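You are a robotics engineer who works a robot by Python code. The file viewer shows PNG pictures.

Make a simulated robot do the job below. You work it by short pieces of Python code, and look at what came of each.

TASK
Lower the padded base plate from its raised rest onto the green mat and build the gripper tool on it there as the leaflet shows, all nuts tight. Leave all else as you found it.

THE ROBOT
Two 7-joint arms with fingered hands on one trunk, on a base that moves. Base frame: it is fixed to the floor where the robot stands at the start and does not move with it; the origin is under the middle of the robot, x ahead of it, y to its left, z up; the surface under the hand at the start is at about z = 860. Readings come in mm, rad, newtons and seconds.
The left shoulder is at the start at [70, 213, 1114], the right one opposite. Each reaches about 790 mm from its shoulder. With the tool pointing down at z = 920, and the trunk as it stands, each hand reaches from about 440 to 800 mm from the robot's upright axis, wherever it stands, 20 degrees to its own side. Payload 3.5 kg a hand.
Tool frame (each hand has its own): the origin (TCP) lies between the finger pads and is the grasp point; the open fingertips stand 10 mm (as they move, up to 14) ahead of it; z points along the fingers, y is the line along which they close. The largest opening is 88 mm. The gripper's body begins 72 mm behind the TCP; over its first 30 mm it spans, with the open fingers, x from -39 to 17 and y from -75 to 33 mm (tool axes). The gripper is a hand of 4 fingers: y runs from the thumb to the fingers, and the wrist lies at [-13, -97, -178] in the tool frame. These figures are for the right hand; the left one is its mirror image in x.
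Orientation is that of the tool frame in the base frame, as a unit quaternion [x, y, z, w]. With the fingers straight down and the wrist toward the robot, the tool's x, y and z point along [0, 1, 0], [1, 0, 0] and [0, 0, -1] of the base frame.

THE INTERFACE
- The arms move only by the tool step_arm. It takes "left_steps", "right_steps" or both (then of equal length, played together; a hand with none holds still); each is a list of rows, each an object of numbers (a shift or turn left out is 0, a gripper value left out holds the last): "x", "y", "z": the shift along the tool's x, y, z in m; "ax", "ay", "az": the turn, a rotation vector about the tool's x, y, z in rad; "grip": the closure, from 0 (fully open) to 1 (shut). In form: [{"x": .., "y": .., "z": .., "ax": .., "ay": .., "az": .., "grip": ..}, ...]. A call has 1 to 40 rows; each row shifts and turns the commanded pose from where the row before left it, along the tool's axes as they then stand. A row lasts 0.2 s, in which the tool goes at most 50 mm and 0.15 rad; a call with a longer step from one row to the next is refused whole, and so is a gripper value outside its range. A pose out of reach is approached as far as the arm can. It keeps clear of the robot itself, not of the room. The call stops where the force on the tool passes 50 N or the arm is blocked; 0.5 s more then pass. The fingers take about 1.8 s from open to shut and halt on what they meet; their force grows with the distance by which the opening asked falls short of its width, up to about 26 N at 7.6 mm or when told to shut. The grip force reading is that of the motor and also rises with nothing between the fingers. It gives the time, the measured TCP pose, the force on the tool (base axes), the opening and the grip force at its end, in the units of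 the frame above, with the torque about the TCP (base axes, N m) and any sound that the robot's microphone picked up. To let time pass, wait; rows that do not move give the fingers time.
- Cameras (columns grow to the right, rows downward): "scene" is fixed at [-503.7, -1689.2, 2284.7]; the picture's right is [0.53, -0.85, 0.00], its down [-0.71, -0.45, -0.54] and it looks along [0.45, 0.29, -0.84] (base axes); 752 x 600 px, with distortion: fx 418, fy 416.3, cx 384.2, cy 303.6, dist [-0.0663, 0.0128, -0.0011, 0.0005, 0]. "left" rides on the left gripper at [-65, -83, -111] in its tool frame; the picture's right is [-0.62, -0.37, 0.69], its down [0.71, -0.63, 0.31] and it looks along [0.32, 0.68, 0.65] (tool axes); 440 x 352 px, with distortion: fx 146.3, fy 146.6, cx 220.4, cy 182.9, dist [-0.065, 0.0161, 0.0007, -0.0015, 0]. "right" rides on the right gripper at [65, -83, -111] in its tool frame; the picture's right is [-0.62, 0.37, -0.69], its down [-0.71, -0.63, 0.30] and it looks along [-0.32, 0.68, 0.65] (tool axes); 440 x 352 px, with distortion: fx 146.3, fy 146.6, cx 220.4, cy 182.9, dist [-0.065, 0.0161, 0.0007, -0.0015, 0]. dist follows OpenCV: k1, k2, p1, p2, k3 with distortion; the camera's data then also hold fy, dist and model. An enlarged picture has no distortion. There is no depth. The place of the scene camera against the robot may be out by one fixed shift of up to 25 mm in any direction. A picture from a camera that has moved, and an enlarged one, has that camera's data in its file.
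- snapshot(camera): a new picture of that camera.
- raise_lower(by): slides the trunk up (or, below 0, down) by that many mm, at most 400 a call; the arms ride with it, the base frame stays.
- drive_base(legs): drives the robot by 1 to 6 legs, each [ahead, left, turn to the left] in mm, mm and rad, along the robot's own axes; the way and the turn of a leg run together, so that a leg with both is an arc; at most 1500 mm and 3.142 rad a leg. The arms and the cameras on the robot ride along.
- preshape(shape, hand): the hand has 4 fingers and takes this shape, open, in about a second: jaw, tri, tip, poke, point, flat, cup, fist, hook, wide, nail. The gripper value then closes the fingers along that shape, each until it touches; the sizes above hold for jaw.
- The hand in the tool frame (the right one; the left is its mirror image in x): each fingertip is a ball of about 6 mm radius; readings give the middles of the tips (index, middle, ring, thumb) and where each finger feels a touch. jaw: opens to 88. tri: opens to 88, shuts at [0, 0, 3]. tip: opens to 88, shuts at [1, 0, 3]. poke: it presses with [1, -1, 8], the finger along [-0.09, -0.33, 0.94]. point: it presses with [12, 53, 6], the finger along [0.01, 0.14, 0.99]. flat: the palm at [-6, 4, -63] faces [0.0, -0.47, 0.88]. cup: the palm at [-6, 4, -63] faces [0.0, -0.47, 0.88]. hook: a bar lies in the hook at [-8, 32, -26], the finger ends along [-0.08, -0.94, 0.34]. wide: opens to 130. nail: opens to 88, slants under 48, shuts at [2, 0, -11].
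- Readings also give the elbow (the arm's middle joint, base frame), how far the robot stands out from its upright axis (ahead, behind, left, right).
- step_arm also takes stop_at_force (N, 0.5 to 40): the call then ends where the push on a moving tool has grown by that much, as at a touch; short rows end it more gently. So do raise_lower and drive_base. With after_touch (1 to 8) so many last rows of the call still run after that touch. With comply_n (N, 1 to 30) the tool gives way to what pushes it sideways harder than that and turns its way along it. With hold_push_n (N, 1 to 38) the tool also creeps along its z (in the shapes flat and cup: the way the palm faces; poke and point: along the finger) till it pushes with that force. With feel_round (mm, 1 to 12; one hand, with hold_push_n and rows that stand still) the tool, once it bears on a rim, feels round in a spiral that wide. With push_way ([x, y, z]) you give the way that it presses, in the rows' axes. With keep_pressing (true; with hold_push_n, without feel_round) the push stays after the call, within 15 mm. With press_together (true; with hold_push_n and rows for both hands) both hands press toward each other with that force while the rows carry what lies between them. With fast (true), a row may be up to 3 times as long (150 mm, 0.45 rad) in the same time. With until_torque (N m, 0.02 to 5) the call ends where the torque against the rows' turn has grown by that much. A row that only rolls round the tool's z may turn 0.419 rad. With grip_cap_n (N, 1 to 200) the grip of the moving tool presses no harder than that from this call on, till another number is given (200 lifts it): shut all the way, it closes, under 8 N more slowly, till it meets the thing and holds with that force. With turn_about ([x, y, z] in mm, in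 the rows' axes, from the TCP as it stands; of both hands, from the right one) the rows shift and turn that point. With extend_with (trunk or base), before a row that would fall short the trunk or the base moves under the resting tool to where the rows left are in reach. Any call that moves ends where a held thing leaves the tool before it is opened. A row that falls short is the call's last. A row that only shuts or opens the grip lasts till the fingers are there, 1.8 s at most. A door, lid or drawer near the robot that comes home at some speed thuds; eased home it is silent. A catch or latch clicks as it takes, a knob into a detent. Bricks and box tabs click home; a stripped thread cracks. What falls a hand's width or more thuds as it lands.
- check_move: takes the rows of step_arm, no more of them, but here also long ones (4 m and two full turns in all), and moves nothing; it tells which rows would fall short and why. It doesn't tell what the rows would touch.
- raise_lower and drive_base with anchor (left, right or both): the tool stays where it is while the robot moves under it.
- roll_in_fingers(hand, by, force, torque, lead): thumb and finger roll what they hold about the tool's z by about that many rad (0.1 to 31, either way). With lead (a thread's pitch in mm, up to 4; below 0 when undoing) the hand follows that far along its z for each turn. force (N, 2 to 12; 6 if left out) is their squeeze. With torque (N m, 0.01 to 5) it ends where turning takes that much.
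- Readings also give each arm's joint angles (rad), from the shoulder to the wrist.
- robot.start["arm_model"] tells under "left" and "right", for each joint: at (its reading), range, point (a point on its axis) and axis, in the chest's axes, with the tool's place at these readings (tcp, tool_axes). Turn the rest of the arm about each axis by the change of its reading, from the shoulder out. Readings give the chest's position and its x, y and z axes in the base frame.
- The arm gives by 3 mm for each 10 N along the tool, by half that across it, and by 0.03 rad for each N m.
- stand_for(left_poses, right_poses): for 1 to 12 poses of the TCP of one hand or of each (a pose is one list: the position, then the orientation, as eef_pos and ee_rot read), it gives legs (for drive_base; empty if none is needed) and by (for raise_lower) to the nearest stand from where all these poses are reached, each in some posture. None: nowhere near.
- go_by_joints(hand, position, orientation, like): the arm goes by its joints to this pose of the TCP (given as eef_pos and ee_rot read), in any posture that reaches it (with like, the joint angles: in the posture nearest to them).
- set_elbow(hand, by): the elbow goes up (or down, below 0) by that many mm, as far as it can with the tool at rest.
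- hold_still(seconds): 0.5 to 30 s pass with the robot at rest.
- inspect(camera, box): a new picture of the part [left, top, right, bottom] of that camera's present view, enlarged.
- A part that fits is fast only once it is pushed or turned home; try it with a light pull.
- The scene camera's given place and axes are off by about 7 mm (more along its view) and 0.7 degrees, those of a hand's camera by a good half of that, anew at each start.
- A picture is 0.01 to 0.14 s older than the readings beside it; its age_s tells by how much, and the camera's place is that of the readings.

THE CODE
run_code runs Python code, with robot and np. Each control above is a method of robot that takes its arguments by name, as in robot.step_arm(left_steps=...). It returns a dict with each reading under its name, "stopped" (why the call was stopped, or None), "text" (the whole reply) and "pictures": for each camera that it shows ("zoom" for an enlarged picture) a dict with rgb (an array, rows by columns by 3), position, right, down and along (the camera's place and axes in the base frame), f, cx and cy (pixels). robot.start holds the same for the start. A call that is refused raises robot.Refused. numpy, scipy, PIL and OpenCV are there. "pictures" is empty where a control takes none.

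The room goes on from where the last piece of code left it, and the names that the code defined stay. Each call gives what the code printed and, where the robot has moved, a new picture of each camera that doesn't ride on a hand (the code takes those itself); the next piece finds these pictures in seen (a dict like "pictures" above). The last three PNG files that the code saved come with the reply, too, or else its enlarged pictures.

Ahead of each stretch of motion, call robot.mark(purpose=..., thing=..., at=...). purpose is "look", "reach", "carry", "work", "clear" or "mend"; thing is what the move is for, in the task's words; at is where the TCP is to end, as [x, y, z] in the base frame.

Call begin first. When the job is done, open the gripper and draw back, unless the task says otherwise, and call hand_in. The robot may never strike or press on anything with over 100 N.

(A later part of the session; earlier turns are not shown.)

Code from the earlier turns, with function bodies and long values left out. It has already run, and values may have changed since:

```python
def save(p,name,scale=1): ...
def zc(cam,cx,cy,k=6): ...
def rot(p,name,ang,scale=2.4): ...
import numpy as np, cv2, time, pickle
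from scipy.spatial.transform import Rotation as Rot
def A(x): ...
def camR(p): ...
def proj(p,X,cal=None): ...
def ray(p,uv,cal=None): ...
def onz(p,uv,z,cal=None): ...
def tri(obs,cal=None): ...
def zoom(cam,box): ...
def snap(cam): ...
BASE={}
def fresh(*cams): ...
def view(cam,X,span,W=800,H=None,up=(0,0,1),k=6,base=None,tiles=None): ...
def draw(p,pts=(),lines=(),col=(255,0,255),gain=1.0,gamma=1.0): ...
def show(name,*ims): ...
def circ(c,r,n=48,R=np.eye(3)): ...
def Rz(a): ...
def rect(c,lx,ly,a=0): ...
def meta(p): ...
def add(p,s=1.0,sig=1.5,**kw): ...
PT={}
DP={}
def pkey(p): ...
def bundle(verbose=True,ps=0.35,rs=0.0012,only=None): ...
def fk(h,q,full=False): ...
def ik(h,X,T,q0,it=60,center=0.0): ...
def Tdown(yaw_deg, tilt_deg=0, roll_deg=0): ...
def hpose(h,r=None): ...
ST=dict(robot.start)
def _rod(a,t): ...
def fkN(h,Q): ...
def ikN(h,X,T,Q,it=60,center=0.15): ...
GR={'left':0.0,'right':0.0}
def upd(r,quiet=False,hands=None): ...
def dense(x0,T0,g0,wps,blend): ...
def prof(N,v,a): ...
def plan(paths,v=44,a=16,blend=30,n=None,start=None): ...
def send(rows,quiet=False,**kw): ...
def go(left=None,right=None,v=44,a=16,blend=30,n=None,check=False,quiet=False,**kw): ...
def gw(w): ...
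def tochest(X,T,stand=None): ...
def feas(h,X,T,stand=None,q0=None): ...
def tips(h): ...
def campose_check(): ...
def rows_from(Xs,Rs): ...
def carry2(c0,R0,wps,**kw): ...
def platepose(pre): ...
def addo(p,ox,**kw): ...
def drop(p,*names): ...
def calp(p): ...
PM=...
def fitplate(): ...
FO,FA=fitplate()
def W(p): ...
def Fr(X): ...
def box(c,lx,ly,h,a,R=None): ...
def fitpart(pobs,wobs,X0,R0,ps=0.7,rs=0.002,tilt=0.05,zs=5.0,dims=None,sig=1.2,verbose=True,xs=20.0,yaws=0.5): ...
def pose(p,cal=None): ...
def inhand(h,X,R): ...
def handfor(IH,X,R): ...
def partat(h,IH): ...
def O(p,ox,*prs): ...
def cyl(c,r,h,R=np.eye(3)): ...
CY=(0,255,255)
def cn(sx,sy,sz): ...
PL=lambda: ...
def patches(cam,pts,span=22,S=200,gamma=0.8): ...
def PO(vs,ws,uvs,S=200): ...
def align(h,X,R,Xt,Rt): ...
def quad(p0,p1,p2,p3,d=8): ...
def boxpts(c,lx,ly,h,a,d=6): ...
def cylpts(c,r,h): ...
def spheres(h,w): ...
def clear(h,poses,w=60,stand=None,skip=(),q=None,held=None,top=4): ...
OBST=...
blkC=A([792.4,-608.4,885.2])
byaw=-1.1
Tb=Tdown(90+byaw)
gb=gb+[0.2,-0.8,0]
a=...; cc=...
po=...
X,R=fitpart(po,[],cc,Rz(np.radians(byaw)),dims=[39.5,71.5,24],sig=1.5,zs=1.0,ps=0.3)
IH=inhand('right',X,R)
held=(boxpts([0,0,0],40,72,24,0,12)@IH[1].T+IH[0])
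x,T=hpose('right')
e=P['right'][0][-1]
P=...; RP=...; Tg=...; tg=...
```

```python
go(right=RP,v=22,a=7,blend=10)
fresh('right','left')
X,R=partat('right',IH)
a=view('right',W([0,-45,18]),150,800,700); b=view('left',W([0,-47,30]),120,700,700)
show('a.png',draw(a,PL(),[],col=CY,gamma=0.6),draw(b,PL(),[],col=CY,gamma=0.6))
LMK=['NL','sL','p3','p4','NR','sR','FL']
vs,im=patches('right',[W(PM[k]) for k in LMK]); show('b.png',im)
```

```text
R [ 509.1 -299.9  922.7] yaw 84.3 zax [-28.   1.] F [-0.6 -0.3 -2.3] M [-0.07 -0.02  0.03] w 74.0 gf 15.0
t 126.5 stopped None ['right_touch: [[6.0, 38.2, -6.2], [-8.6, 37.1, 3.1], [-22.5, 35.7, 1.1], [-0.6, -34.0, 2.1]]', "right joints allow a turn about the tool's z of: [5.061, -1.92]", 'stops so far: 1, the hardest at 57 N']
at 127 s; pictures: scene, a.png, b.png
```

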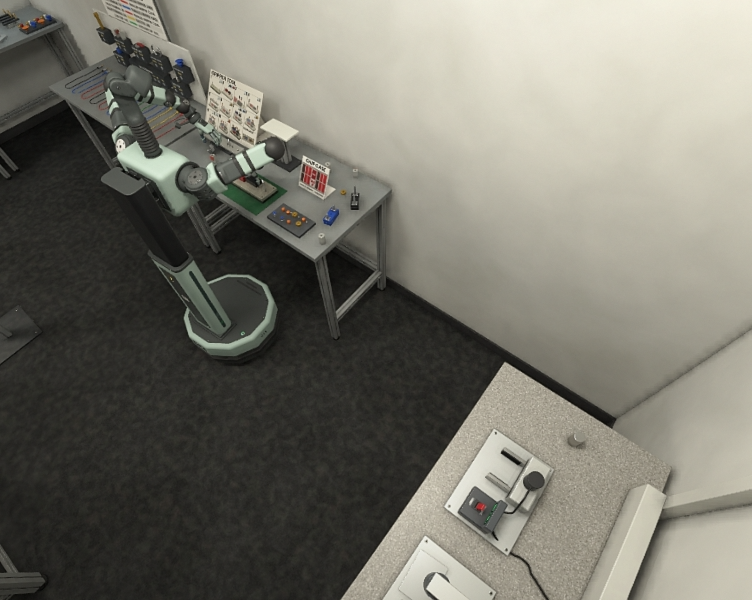

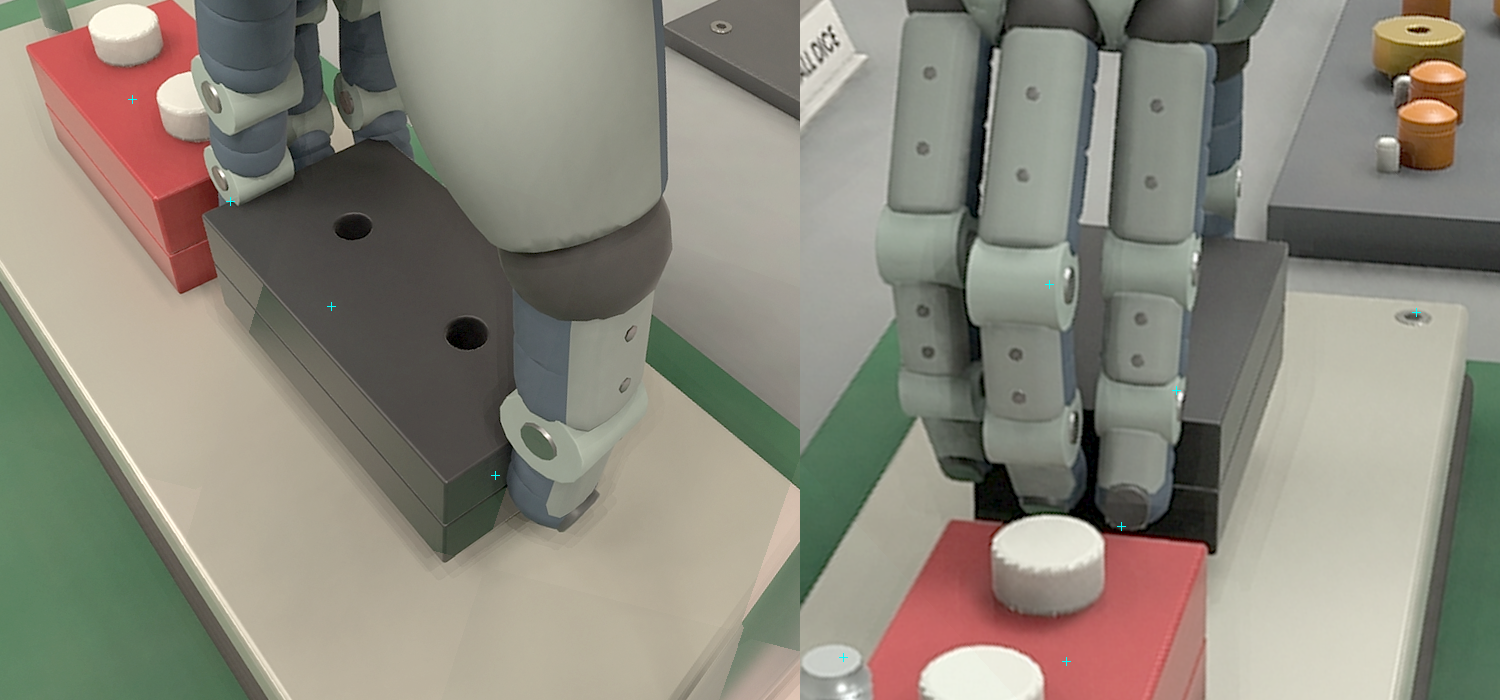

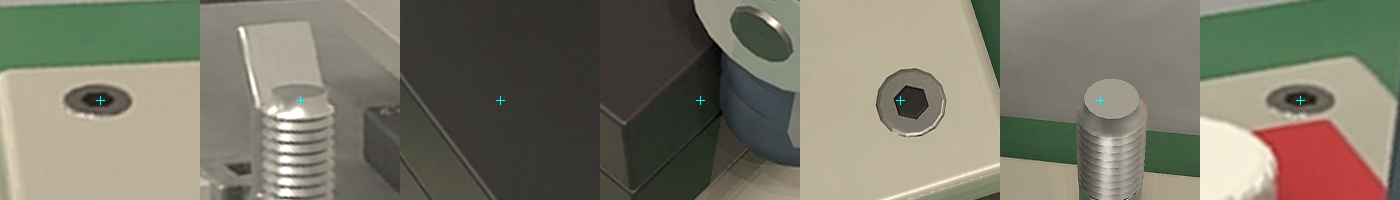

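```python
wo=PO(vs,[W(PM[k]) for k in LMK],[(97,100),(299,92),None,None,(911,101),(1111,98),(1300,100)])
wo+=O(b,800,(W(PM['sL']),(833,657)),(W(PM['NR']),(1413,317)),(PT['nut3'],(1418,30)))
po=O(a,0,(cn(-1,1,0),(203,214)),(cn(-1,-1,0),(444,485)),(cn(-1,-1,1),(445,561)),(cn(-1,1,1),(222,299)),(cn(1,1,0),(371,139)),((0,16.2,0),(352,226)),((0,-16.2,0),(467,332)))+O(b,800,(cn(-1,1,0),(1219,424)),(cn(-1,1,1),(1215,553)),(cn(-1,-1,0),(1287,243)),(cn(-1,-1,1),(1282,357)))
X,R=fitpart(po,wo,X,R,dims=[39.5,71.6,23.8],sig=1.5)
print('in plate frame',Fr(X),'yaw',np.degrees(np.arctan2(R[1,0],R[0,0])-FA),'holes',Fr(X+R@[0,26,-24]),Fr(X+R@[0,-26,-24]))
```

```text
part [ 511.52 -297.33  928.76] yaw -5.7 tilt(mrad) [-13.  17.] sd [0.25 0.19 0.25] [4. 8. 3.] dims [38.66 72.17 22.93]
 px [1.8 3.3 1.1 1.8 5.  2.4 3.8 0.8 0.7 0.5 0.4 1.5 3.8 1.3 1.2 1.1 1.3 2.4 1. ]
 camshift [('right', [0.5, 1.1, -1.0]), ('left', [-0.8, -0.2, -0.4])]
in plate frame [  0.18 -45.38  37.47] yaw -0.5814017283452795 holes [  0.78 -19.75  13.08] [  0.24 -71.74  13.87]
at 127 s; pictures: none, as the robot has not moved
```

```python
t1,T1=align('right',X,R,W([0,-47,23.5+12]),Rz(FA))
x0=hpose('right')[0]
def downrows(T,n,step): 
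    d=T.T@A([0,0,-step/1000]); return [dict(x=float(d[0]),y=float(d[1]),z=float(d[2])) for _ in range(n)]
rows,_=plan({'right':[(t1,T1)]},v=8,a=8)
rows['right']+=[{}]+downrows(T1,8,2.0)
r=send(rows,stop_at_force=9)
print('tcp above plate',Fr(hpose('right')[0]),'from',Fr(x0))
fresh('right'); a=view('right',W([0,-45,18]),130,600,600)
show('a.png',draw(a,[],box(W([0,-47,23.5]),39.2,71.7,23.5,FA)+box(W([0,47,28]),39.2,71.7,28,FA),col=CY,gamma=0.6))
```

```text
R [ 510.2 -299.7  906.3] yaw 84.8 zax [-39.  18.] F [-0.4 -1.4  5.6] M [ 0.09  0.01 -0.03] w 74.0 gf 15.4
t 129.0 stopped None ['right_touch: [[6.0, 37.5, -6.1], [-8.6, 37.2, 3.0], [-22.5, 35.7, 0.5], [-0.1, -34.0, 1.7]]', "right joints allow a turn about the tool's z of: [5.061, -1.92]", 'stops so far: 1, the hardest at 57 N']
tcp above plate [ -0.92 -47.86  15.02] from [ -2.   -48.16  31.42]
at 129 s; pictures: scene, a.png
```

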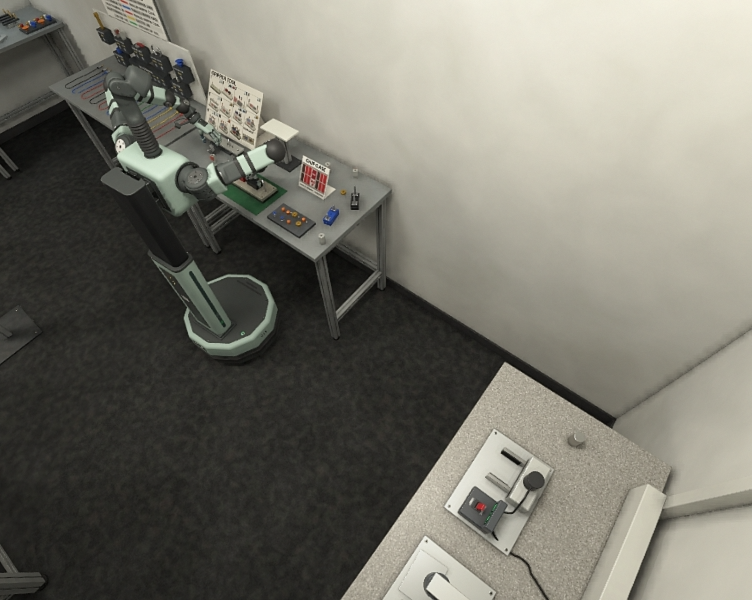

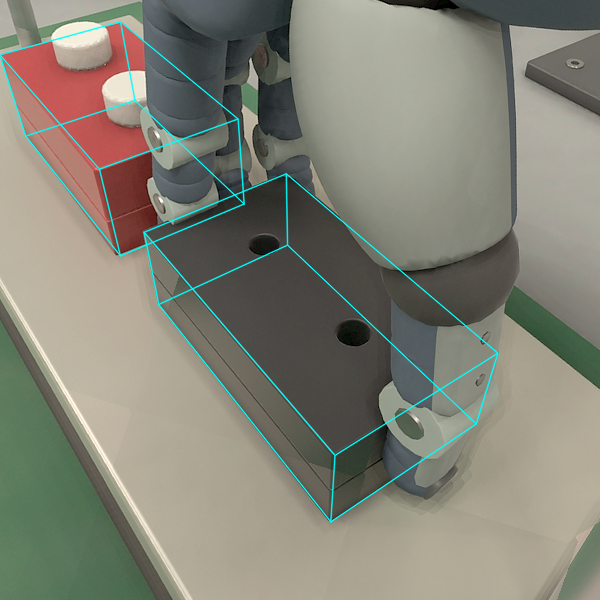

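```python
robot.mark(purpose='clear',thing='black block',at=[float(v) for v in W([0,-47,110])])
r=send({'right':[{'z':-0.0015,'grip':gw(82)},{'grip':gw(82)}]}); print(ST['right_fingertips'])
OBST['black']=boxpts(W([0,-47,24]),40,72,24,FA)
x,T=hpose('right'); Tf=Tdown(80); f1=PT['fit1']
RP=[(x+[0,0,50],Tdown(85)),(x+[-12,-8,95],),([440,-420,1000],),(f1+[0,0,45],Tf)]
P=go(right=RP,v=36,a=10,blend=25,check=True); clear('right',P['right'],82,skip=('black',))
```

```text
R [ 510.3 -299.8  906.3] yaw 84.7 zax [-41.  18.] F [0.1 0.6 0.7] M [0.02 0.02 0.03] w 78.8 gf 0.0
t 129.8 stopped None ['right_touch: [[6.1, 36.7, -8.1], -, -, [1.2, -35.2, -9.0]]', "right joints allow a turn about the tool's z of: [5.061, -1.92]", 'stops so far: 1, the hardest at 57 N']
[[4.8, 47.9, 2.8], [-9.3, 42.9, 2.8], [-23.1, 38.4, 1.1], [0.4, -42.3, 3.0]]
13 rows every row is in reach
right fingertips at the last pose, as now bent (base frame): [[417.0, -462.0, 936.0], [430.0, -468.0, 936.0], [443.0, -476.0, 938.0], [407.0, -550.0, 936.0]]
right rows 13 joint margin 0.19 [('red', (-1, 'finger', 1)), ('sR', (7, 'thenar', 0)), ('sL', (105, 'finger', 0)), ('shelf', (126, 'wrist', 0))]
at 130 s; pictures: scene
```

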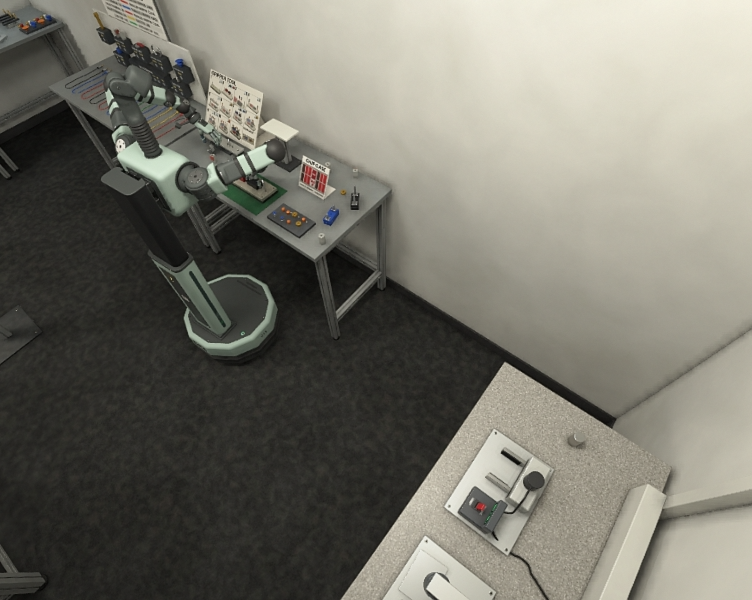

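```python
go(right=[(x+[0,0,22],)],v=8,a=4,quiet=True)
robot.mark(purpose='reach',thing='fitting',at=[float(v) for v in f1+[0,0,-6]])
RP=[(x+[0,0,55],Tdown(85)),(x+[-12,-8,95],),([440,-420,1000],),(f1+[0,0,45],Tf)]
go(right=RP,v=38,a=12,blend=25)
upd(robot.preshape(shape='tip',hand='right'),hands=['right']); GR['right']=0.0; print(ST['right_fingertips'],ST['right_joint angles'])
fresh('right','left')
a=view('right',f1+[0,0,5],170,700,700); b=view('left',W([0,-30,20]),150,700,700)
show('a.png',draw(a,[PT[k] for k in('fit1','fit2','cap1','cap2','trayS2')]+tips('right'),col=CY,gamma=0.7),draw(b,[],box(W([0,-47,23.5]),39.2,71.7,23.5,FA)+box(W([0,47,28]),39.2,71.7,28,FA),col=CY,gamma=0.6))
```

```text
R [ 412.7 -507.3  939.1] yaw 80.1 zax [0. 4.] F [ 0.3  0.2 -0.3] M [-0.04  0.01 -0.01] w 80.7 gf 0.1
t 134.2 stopped None ["right joints allow a turn about the tool's z of: [0.698, -1.047]", 'stops so far: 1, the hardest at 57 N']
R [ 412.7 -507.3  939.1] yaw 80.1 zax [0. 4.] F [-0.1  0.7  0.2] M [-0.01  0.01  0.04] w 81.4 gf 0.0
t 135.1 stopped None ['stops so far: 1, the hardest at 57 N']
[[0.7, 49.0, 1.9], [-8.2, -2.4, -38.0], [-22.2, -5.8, -43.1], [0.7, -50.1, 0.7]] [2.477, 1.588, 0.515, 2.258, 0.967, -0.321, -2.246]
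at 143 s; pictures: scene, a.png
```

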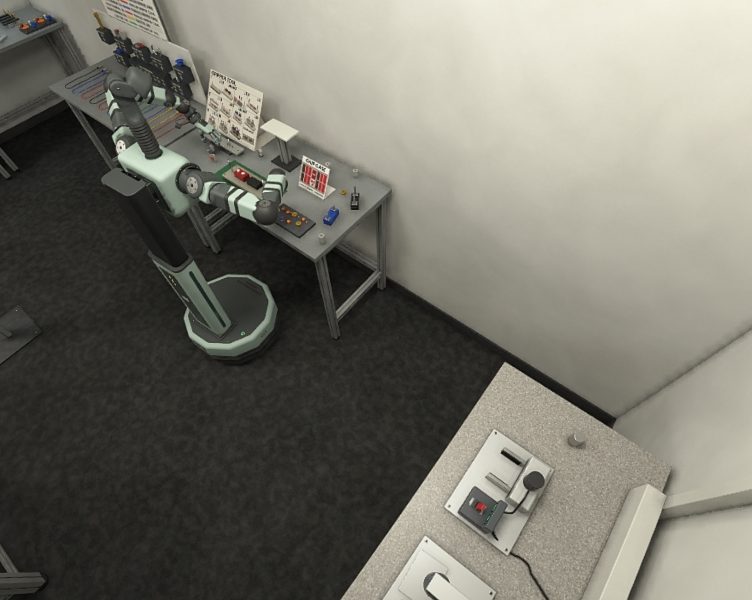

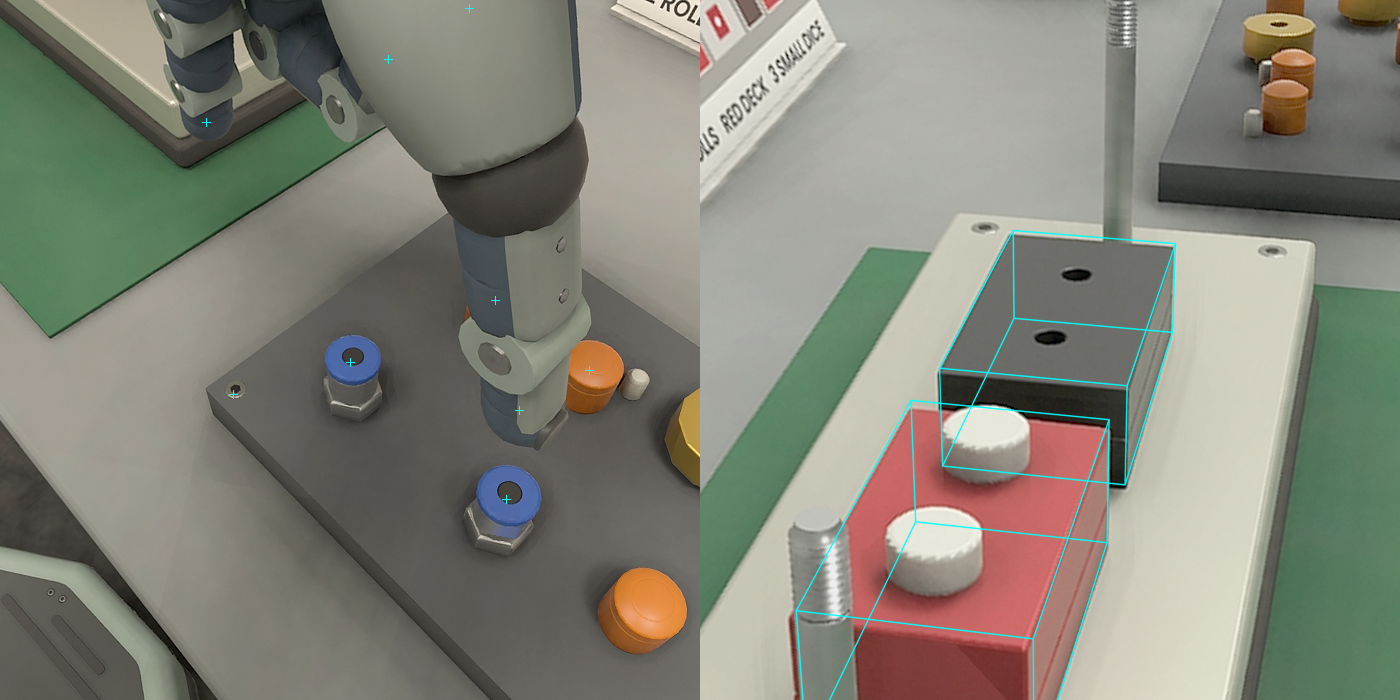

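```python
add(a,fit1=(353,357),fit2=(510,492),trayS2=(235,390))
BH=[onz(b,uv,W([0,0,23.5])[2]) for uv in [(1051-700,338),(1076-700,274)]]; print([Fr(p) for p in BH], Fr(onz(b,(1272-700,251),FO[2])),Fr(onz(b,(985-700,228),FO[2])))
CT={'right':A([64.7,-84.4,-112.0]),'left':A([-65.6,-83.5,-110.6])}
def camhand(h):
    """hand position implied by the latest picture of its own camera (same noise as that picture)"""
    p=BASE[h]; x,T=hpose(h); return A(p['position'])+(camR(p)@DP[pkey(p)][:3] if pkey(p) in DP else 0)-T@CT[h]
def camfix(h):
    """shift to add to a target measured in that picture, so that the rows are right relative to the hand"""
    return hpose(h)[0]-camhand(h)
F1=onz(a,(353,357),895.0); F2=onz(a,(510,492),895.0); print(F1,F2,camfix('right'))
g=F1+camfix('right')*[1,1,0.5]+[0,0,-5]-Tf@[0.7,0,0]
go(right=[(g+[0,0,22],Tf,gw(40)),(g,Tf,gw(30))],v=10,a=6,blend=8); print(ST['right_fingertips'])
fresh('right'); a=view('right',F1+[0,0,-8],70,500,500); im1=draw(a,tips('right'),col=CY,gamma=0.7)
show('a.png',im1)
print(onz(a,(250,210),895))
```

```text
[array([ -0.44, -28.87,  23.5 ]), array([  0.19, -61.42,  23.5 ])] [ -38.97 -134.84    0.  ] [  38.75 -134.78    0.  ]
[ 415.42 -508.48  895.  ] [ 411.16 -558.46  895.  ] [ 0.05 -0.41 -0.72]
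R [ 416.3 -509.2  890.4] yaw 79.7 zax [-2. -4.] F [-0.5  0.3  0.3] M [ 0.02 -0.01 -0.01] w 33.4 gf 8.1
t 146.6 stopped None ["right joints allow a turn about the tool's z of: [1.047, -1.745]", 'stops so far: 1, the hardest at 57 N']
[[0.1, 21.6, 3.3], [-7.1, -2.4, -40.8], [-21.4, -5.7, -47.1], [0.0, -23.4, 3.0]]
[ 415.31 -508.59  895.  ]
at 147 s; pictures: scene, a.png
```

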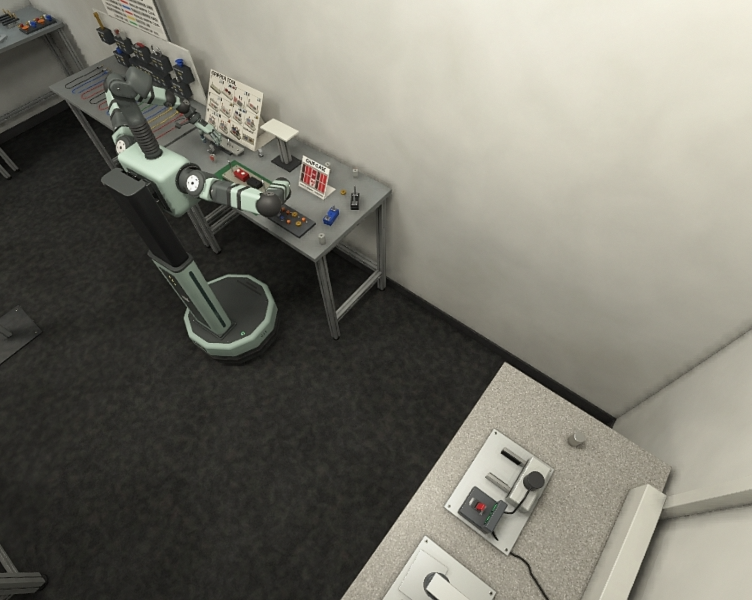

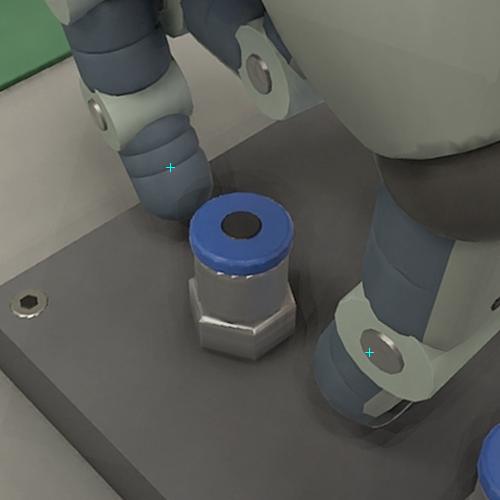

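```python
x,T=hpose('right'); F1=onz(a,(241,222),895.0); print(F1,T.T@(F1-camhand('right')),camfix('right'))
for zz in (893.5,896.5): print(T.T@(onz(a,(241,222),zz)-camhand('right')))
print('tray screw',onz(a,(29,303),875.0),PT['trayS2'])
# size-based depth
t_,d1=ray(a,(190,228)); _,d2=ray(a,(294,226)); print('collar dia',np.linalg.norm(d1-d2)*np.linalg.norm(F1-t_))
```

```text
[ 412.81 -509.25  895.  ] [ 1.8   1.42 -5.66] [1.98 1.79 1.06]
[ 0.91  2.63 -4.17]
[ 2.69  0.21 -7.15]
tray screw [ 393.69 -483.99  875.  ] [ 395.   -483.06  874.88]
collar dia 13.849007019402704
at 147 s; pictures: none, as the robot has not moved
```

```python
r=send({'right':[{'x':0.001,'y':0.001,'grip':gw(22)},{'grip':1.0}]},grip_cap_n=7); print(ST['right_fingertips'])
robot.mark(purpose='carry',thing='fitting',at=[float(v) for v in W([0,-31,38])])
x,T=hpose('right')
r=send({'right':downrows(T,2,-3)+downrows(T,2,-6)+downrows(T,1,-4)},stop_at_force=8); print(ST['right_fingertips'])
fresh('right','left'); x,T=hpose('right')
a=view('right',x+[0,0,-5],60,600,600); b=view('left',x+[0,0,-5],70,600,600)
show('a.png',draw(a,[],col=CY,gamma=0.7),draw(b,[],gamma=0.7))
```

```text
R [ 416.8 -509.4  890.5] yaw 79.8 zax [-2. -4.] F [ 0.4  1.  -0.1] M [0.01 0.04 0.01] w 7.6 gf 6.7
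t 148.5 stopped None ['right_touch: [[1.4, 6.0, 4.8], -, -, [2.0, -6.7, 1.8]]', "right joints allow a turn about the tool's z of: [1.047, -1.745]", 'stops so far: 1, the hardest at 57 N']
[[1.4, 9.9, 3.8], [-6.7, -2.6, -44.4], [-20.7, -6.3, -51.0], [1.2, -10.2, 2.2]]
R [ 416.2 -508.8  913.2] yaw 79.8 zax [-2. -4.] F [-0.5 -0.9 -0.6] M [-0.02  0.01  0.  ] w 8.0 gf 7.0
t 150.0 stopped None ['right_touch: [[1.2, 6.1, 2.0], -, -, [0.8, -6.3, 2.0]]', "right joints allow a turn about the tool's z of: [0.873, -1.745]", 'stops so far: 1, the hardest at 57 N']
[[1.5, 9.3, 3.4], [-7.0, -2.3, -48.4], [-21.1, -4.2, -55.2], [0.3, -10.3, 1.3]]
at 150 s; pictures: scene, a.png
```

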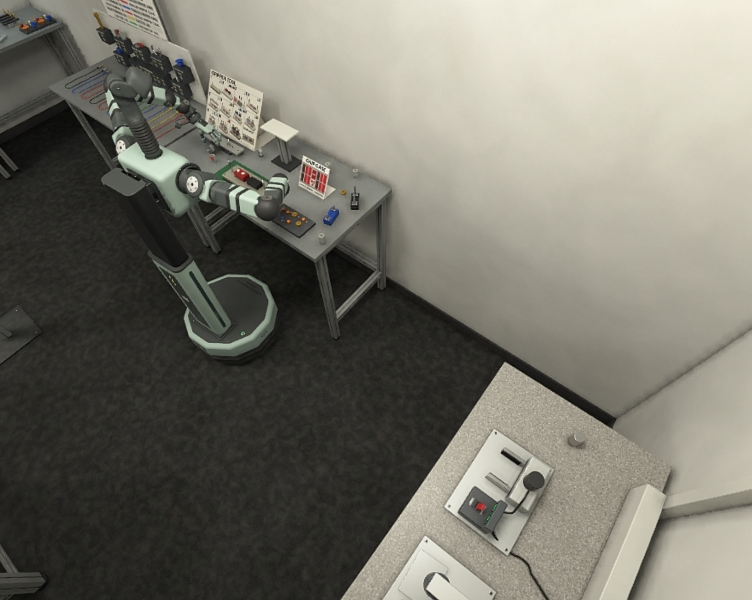

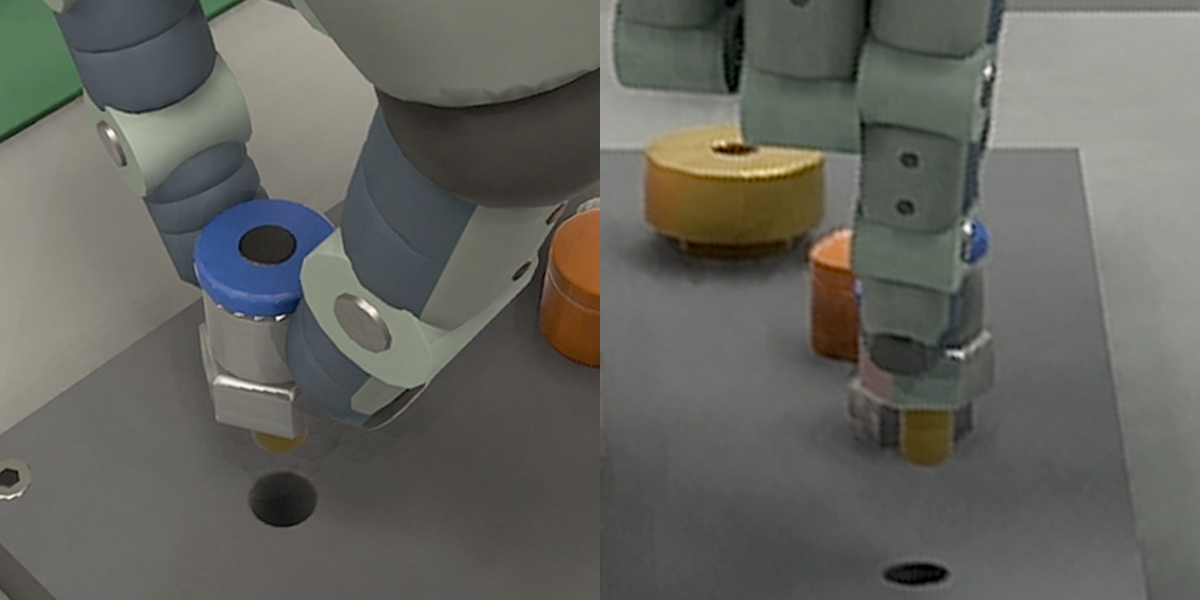

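```python
Xf,e=tri([(a,(268,244)),(b,(925-600,236))]); print(T.T@(Xf-camhand('right')),e)
Tf2=Tdown(45); IHf=A([1.3,0.5,-5.0])
tg=W([0,-31,23.5+4+28])-Tf2@IHf
RP=[(x+[5,10,55],),([452,-400,1002],Tdown(62)),(tg+[-8,-15,45],Tf2),(tg,Tf2)]
P=go(right=RP,v=36,a=10,blend=25,check=True); clear('right',P['right'],14,held=A([[0,0,23],[0,0,10]]))
go(right=RP,v=36,a=10,blend=25); print(ST['right_fingertips'])
fresh('right','left'); hole=W([0,-31,23.5])
a=view('right',hole+[0,-8,10],90,700,700); b=view('left',hole+[0,0,10],70,700,700)
show('a.png',draw(a,[hole,W([0,-63,23.5])],col=CY,gamma=0.6),draw(b,[hole,W([0,-63,23.5])],col=CY,gamma=0.6))
```

```text
[ 0.97  0.69 -3.31] [0.18209786227226987, 0.18209786227233074]
13 rows every row is in reach
right fingertips at the last pose, as now bent (base frame): [[518.0, -277.0, 938.0], [516.0, -290.0, 991.0], [525.0, -302.0, 997.0], [505.0, -292.0, 940.0]]
right rows 13 joint margin 0.08 [('black', (4, 'held', 13)), ('sR', (24, 'finger', 8)), ('red', (26, 'finger', 13)), ('sL', (114, 'knuckle', 13))]
R [ 511.6 -284.4  941.8] yaw 44.8 zax [-2.  1.] F [ 0.3 -0.4  0.4] M [ 0.    0.03 -0.01] w 8.0 gf 7.3
t 153.6 stopped None ['right_touch: [[0.7, 4.8, 3.3], -, -, [1.1, -7.0, 2.2]]', "right joints allow a turn about the tool's z of: [2.269, -2.618]", 'stops so far: 1, the hardest at 57 N']
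[[1.3, 8.7, 3.1], [-7.0, -2.3, -48.4], [-21.1, -4.2, -55.2], [0.3, -10.3, 1.3]]
at 154 s; pictures: scene, a.png
```

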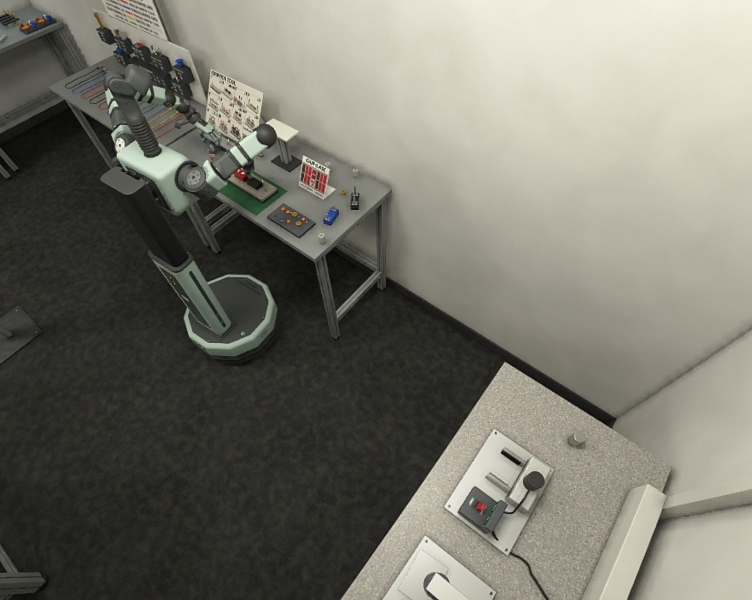

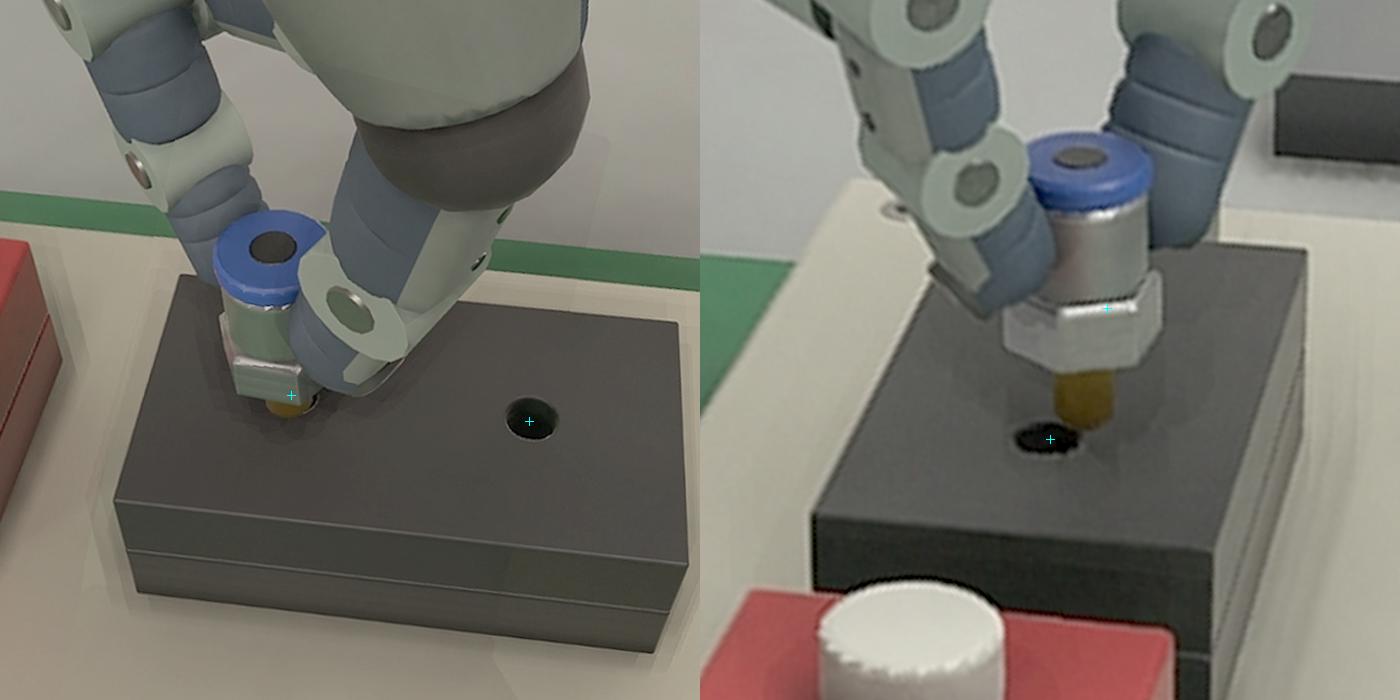

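```python
BK=lambda sx,sy,sz=0: W([sx*19.6,-47+sy*35.9,23.5*(1-sz)])
wo=O(a,0,(W([0,-63.1,23.5]),(532,418)),(BK(-1,1),(115,500)),(BK(-1,-1),(688,564)),(BK(1,-1),(678,322)),(BK(1,1),(180,274)))+O(b,700,(W([0,-30.9,23.5]),(1047,438)),(BK(1,1),(812,511)),(BK(-1,1),(1213,548)),(BK(-1,-1),(1306,252)))
po=O(a,0,((0,0,0),(272,247)),(lambda d:(0,0,-d[0]),(289,403)))+O(b,700,((0,0,0),(1081,156)),(lambda d:(0,0,-d[0]),(1085,420)))
x,T=hpose('right')
X,R=fitpart(po,wo,x+T@IHf,np.eye(3),dims=[28],sig=2,yaws=0.01)
print('top',Fr(X),'tip',Fr(X-R[:,2]*28))
```

```text
part [ 509.29 -281.92  946.35] yaw -0.0 tilt(mrad) [13. 27.] sd [0.21 0.26 0.23] [11.  9. 10.] dims [29.05]
 px [0.3 0.8 0.3 0.7 0.7 2.7 0.3 1.5 0.9 1.7 0.8 4.4 5.2]
 camshift [('right', [-0.4, 0.3, 0.1]), ('left', [0.2, 0.4, -0.1])]
top [ -3.42 -30.23  55.07] tip [ -3.71 -31.02  27.08]
at 154 s; pictures: none, as the robot has not moved
```

```python
def tipalign(h,tip,axis,target,k=1.0):
    x,T=hpose(h); rv=np.cross(axis,[0,0,1])*k; Rc=Rot.from_rotvec(rv).as_matrix()
    return A(target)+Rc@(x-tip),Rc@T
t1,T1=tipalign('right',X-R[:,2]*29,R[:,2],W([0,-30.9,23.5+2]),0.7)
go(right=[(t1,T1)],v=4,a=4)
fresh('right','left')
a=view('right',hole+[0,-8,10],90,600,600); b=view('left',hole+[0,0,10],60,600,600)
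show('a.png',draw(a,[hole,W([0,-63,23.5])],col=CY,gamma=0.6),draw(b,[hole],col=CY,gamma=0.6))
```

```text
R [ 515.1 -284.8  941.3] yaw 44.8 zax [ 7. 17.] F [-0.5 -1.   0.7] M [0.01 0.02 0.  ] w 8.0 gf 6.6
t 154.3 stopped None ['right_touch: [[1.1, 4.5, 3.4], -, -, [1.0, -7.4, 1.3]]', "right joints allow a turn about the tool's z of: [2.618, -2.618]", 'stops so far: 1, the hardest at 57 N']
at 154 s; pictures: scene, a.png
```

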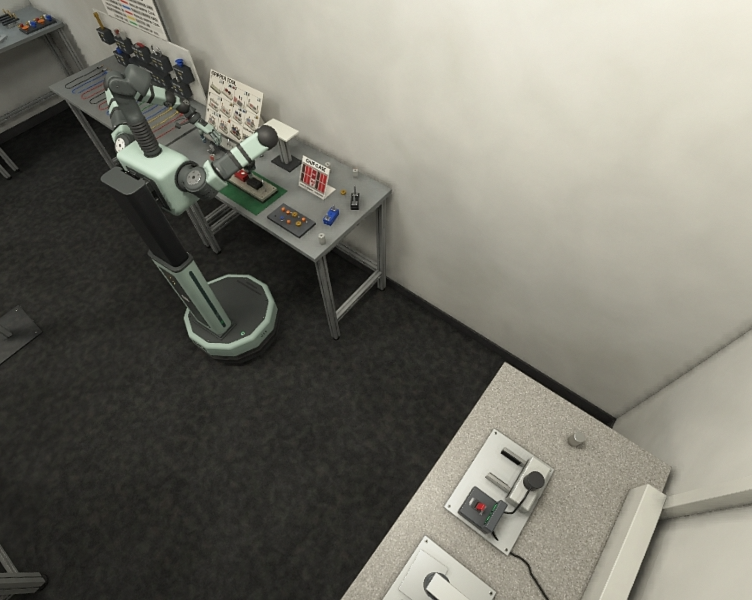

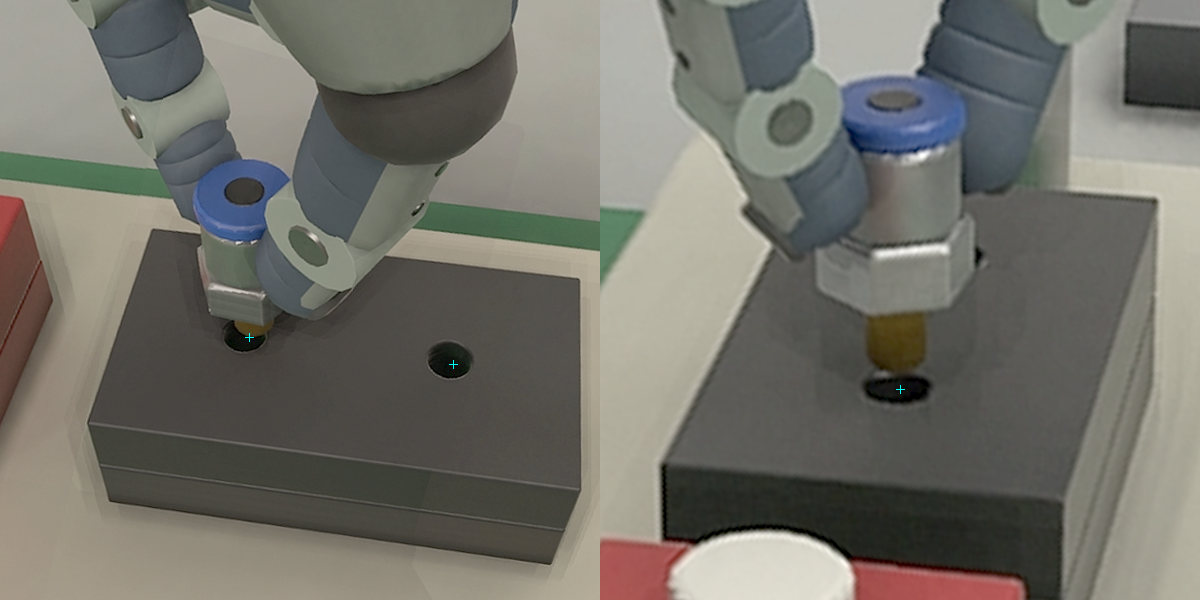

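```python
def offs(tip,hole):
    X1,e1=tri(tip); X2,e2=tri(hole); print('tip',Fr(X1),'hole',Fr(X2),'miss',A(e1).round(2),A(e2).round(2),'offset',X2-X1); return X2-X1
d=offs([(a,(254,322)),(b,(296,363))],[(a,(245,336)),(b,(297,389))])
def insert(h,d,depth,f=5,step=1.5,**kw):
    x,T=hpose(h); dd=T.T@A([d[0],d[1],0])/1000
    rows=[dict(x=float(dd[0]),y=float(dd[1]),z=float(dd[2])),{}]+downrows(T,int(np.ceil(depth/step)),step)
    r=send({h:rows},stop_at_force=f,**kw); print('sank',(x-hpose(h)[0]).round(1)); return r
robot.mark(purpose='work',thing='fitting',at=[float(v) for v in hpose('right')[0]+[0,0,-11]])
r=insert('right',d,14,f=5)
fresh('left'); b=view('left',hole+[0,0,10],60,500,500); show('a.png',draw(b,[hole],col=CY,gamma=0.6))
```

```text
tip [  0.71 -31.64  26.24] hole [  0.07 -30.33  23.75] miss [0.23 0.23] [0.13 0.13] offset [-0.52  1.36 -2.49]
R [ 515.5 -283.4  929.7] yaw 44.8 zax [ 7. 17.] F [-1.2 -0.6  1.8] M [ 0.   -0.01  0.01] w 8.4 gf 6.8
t 157.4 stopped stopped in row 12 (right hand): the force on the tool changed by as much as was asked; the commanded pose now lies on the row's line, as far along as the tool got ['right_touch: [[0.7, 5.2, 2.7], -, -, [0.5, -8.1, 2.4]]', "right joints allow a turn about the tool's z of: [2.618, -2.618]", 'heard: snap', 'stops so far: 1, the hardest at 57 N', "stopped in row 12 (right hand): the force on the tool changed by as much as was asked; the commanded pose now lies on the row's line, as far along as the tool got"]
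sank [-0.4 -1.4 11.6]
at 157 s; pictures: scene, a.png
```

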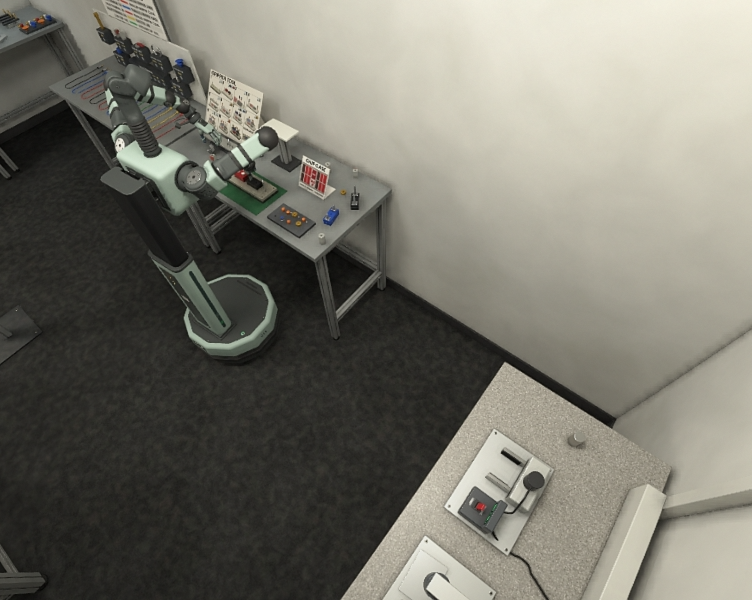

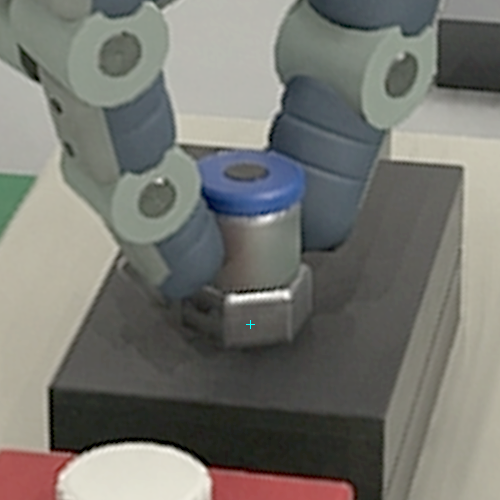

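```python
def release(h,w,back=1.0):
    x,T=hpose(h); r=send({h:[dict(downrows(T,1,-back)[0],grip=gw(w)),{'grip':gw(w)}]},quiet=True)
    if ST[h+'_grip_width']<w-5 or ST[h+'_gripper_force']>1.5: upd(robot.hold_still(seconds=0.5),True)
    print('released',h,ST[h+'_grip_width'],ST.get(h+'_touch') if h+'_touch' in ST['text'] else None,ST[h+'_ft_force'])
robot.mark(purpose='clear',thing='fitting',at=[float(v) for v in hpose('right')[0]+[0,0,50]])
release('right',28,0.5)
x,T=hpose('right'); F2=A([410.4,-558.8,895]); Tf=Tdown(65)
robot.mark(purpose='reach',thing='fitting',at=[float(v) for v in F2+[0,0,-5]])
RP=[(x+[0,0,40],),(x+[-35,-30,70],),([435,-450,990],Tf),(F2+[0,10,45],Tf),(F2+[0,0,14],Tf,gw(30))]
P=go(right=RP,v=38,a=11,blend=22,check=True); clear('right',P['right'],28)
go(right=RP,v=38,a=11,blend=22)
fresh('right','left')
a=view('right',F2+[0,0,-3],80,560,560); b=view('left',F2+[0,0,0],80,560,560)
show('a.png',draw(a,[F2]+tips('right'),col=CY,gamma=0.7),draw(b,[F2]+tips('right'),col=CY,gamma=0.7))
```

```text
released right 26.1 None [0.2, -1.0, -1.4]
14 rows every row is in reach
right fingertips at the last pose, as now bent (base frame): [[419.0, -540.0, 903.0], [416.0, -565.0, 947.0], [427.0, -572.0, 953.0], [402.0, -577.0, 904.0]]
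right rows 14 joint margin 0.04 [('black', (6, 'thumb', 0)), ('red', (17, 'finger', 0)), ('sR', (24, 'finger', 6)), ('sL', (112, 'knuckle', 0))]
R [ 410.9 -556.8  908.7] yaw 65.0 zax [3. 3.] F [ 0.5 -0.3 -0.3] M [ 0.   -0.01 -0.05] w 26.8 gf 0.0
t 163.3 stopped None ["right joints allow a turn about the tool's z of: [1.047, -1.92]", 'stops so far: 1, the hardest at 57 N']
at 163 s; pictures: scene, a.png
```

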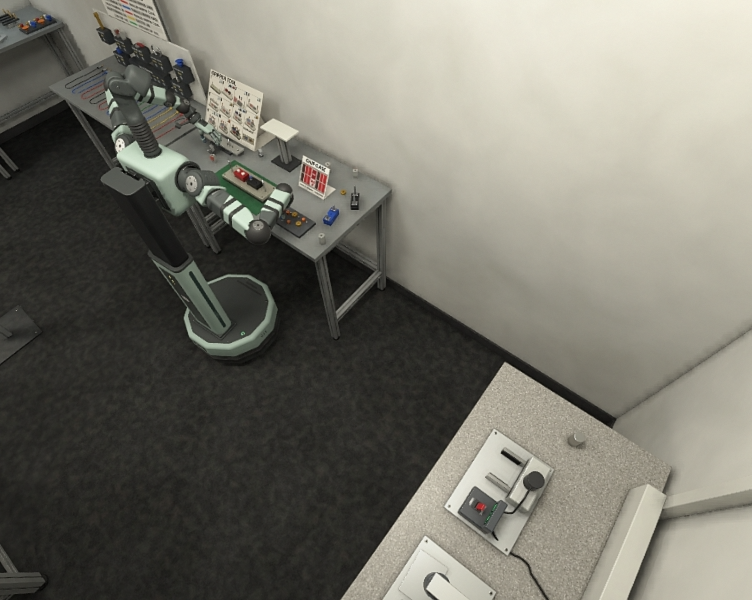

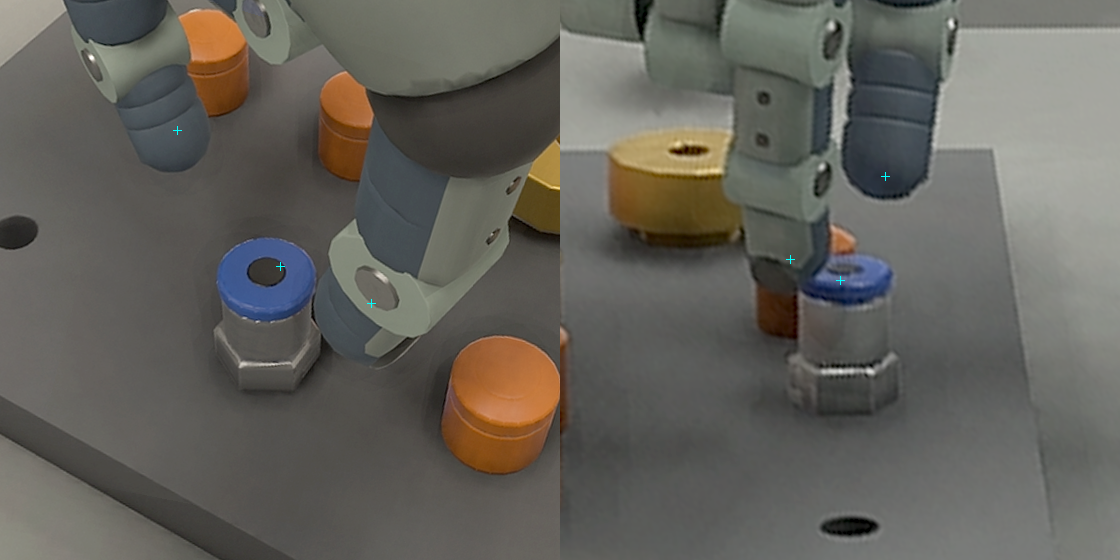

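```python
def seenat(h,p,uv,z):
    cf=camfix(h); dz=cf[2]/2; X=onz(p,uv,z-dz)+[cf[0],cf[1],0]; X[2]=z+dz; print('seen',X,'camfix',cf); return X
F2=seenat('right',a,(266,271),895.0)
g=F2+[0,0,-5]-Tf@[0.7,-0.5,0]
rows,_=plan({'right':[(g,Tf,gw(24))]},v=8,a=5); rows['right']+=[{'grip':1.0}]
r=send(rows,grip_cap_n=7); print(ST['right_fingertips'])
if 5<ST['right_grip_width']<14:
    robot.mark(purpose='carry',thing='fitting',at=[float(v) for v in W([0,-63,38])])
    x,T=hpose('right'); hole=W([0,-63.1,23.5])
    tg=hole+[0,0,4+29]-Tf2@A([1.0,-1.0,-4.5])
    r=send({'right':downrows(T,2,-3)+downrows(T,1,-6)},quiet=True)
    RP=[(x+[0,5,45],),([440,-450,1000],Tdown(58)),([478,-345,1002],Tf2),(tg+[-4,-3,35],Tf2),(tg,Tf2)]
    _,P=plan({'right':RP},v=36,a=10,blend=22); clear('right',P['right'],14,held=A([[0,0,23],[0,0,10]]))
    go(right=RP,v=36,a=10,blend=22); print(ST['right_fingertips'])
    fresh('right','left')
    a=view('right',hole+[0,0,10],70,600,600); b=view('left',hole+[0,0,10],60,600,600)
    show('a.png',draw(a,[hole],col=CY,gamma=0.6),draw(b,[hole],col=CY,gamma=0.6))
```

```text
seen [ 410.12 -558.19  895.58] camfix [ 0.91 -1.01  1.16]
R [ 412.7 -557.6  888.9] yaw 65.0 zax [4. 1.] F [0.8 0.2 0.6] M [-0.01  0.02 -0.04] w 7.0 gf 6.9
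t 165.9 stopped None ['right_touch: [[0.9, 5.2, 3.8], -, -, [1.4, -7.7, 2.3]]', "right joints allow a turn about the tool's z of: [1.222, -1.92]", 'stops so far: 1, the hardest at 57 N']
[[1.0, 8.4, 3.9], [-6.9, -2.7, -44.0], [-21.1, -5.6, -50.9], [-0.3, -12.3, 1.5]]
right rows 13 joint margin 0.04 [('black', (6, 'held', 13)), ('sR', (29, 'thumb', 13)), ('red', (54, 'finger', 13)), ('blue', (140, 'flange', 0))]
R [ 512.  -313.5  943.3] yaw 45.2 zax [-2. -4.] F [ 1.2 -0.8 -1.1] M [0.   0.02 0.03] w 7.1 gf 6.6
t 170.6 stopped None ['right_touch: [[1.3, 4.9, 5.0], -, -, [1.0, -7.8, 2.7]]', "right joints allow a turn about the tool's z of: [4.363, -2.618]", 'stops so far: 1, the hardest at 57 N']
[[1.0, 8.4, 3.9], [-6.9, -1.6, -48.9], [-20.7, -3.7, -54.8], [-0.3, -12.3, 1.5]]
at 171 s; pictures: scene, a.png
```

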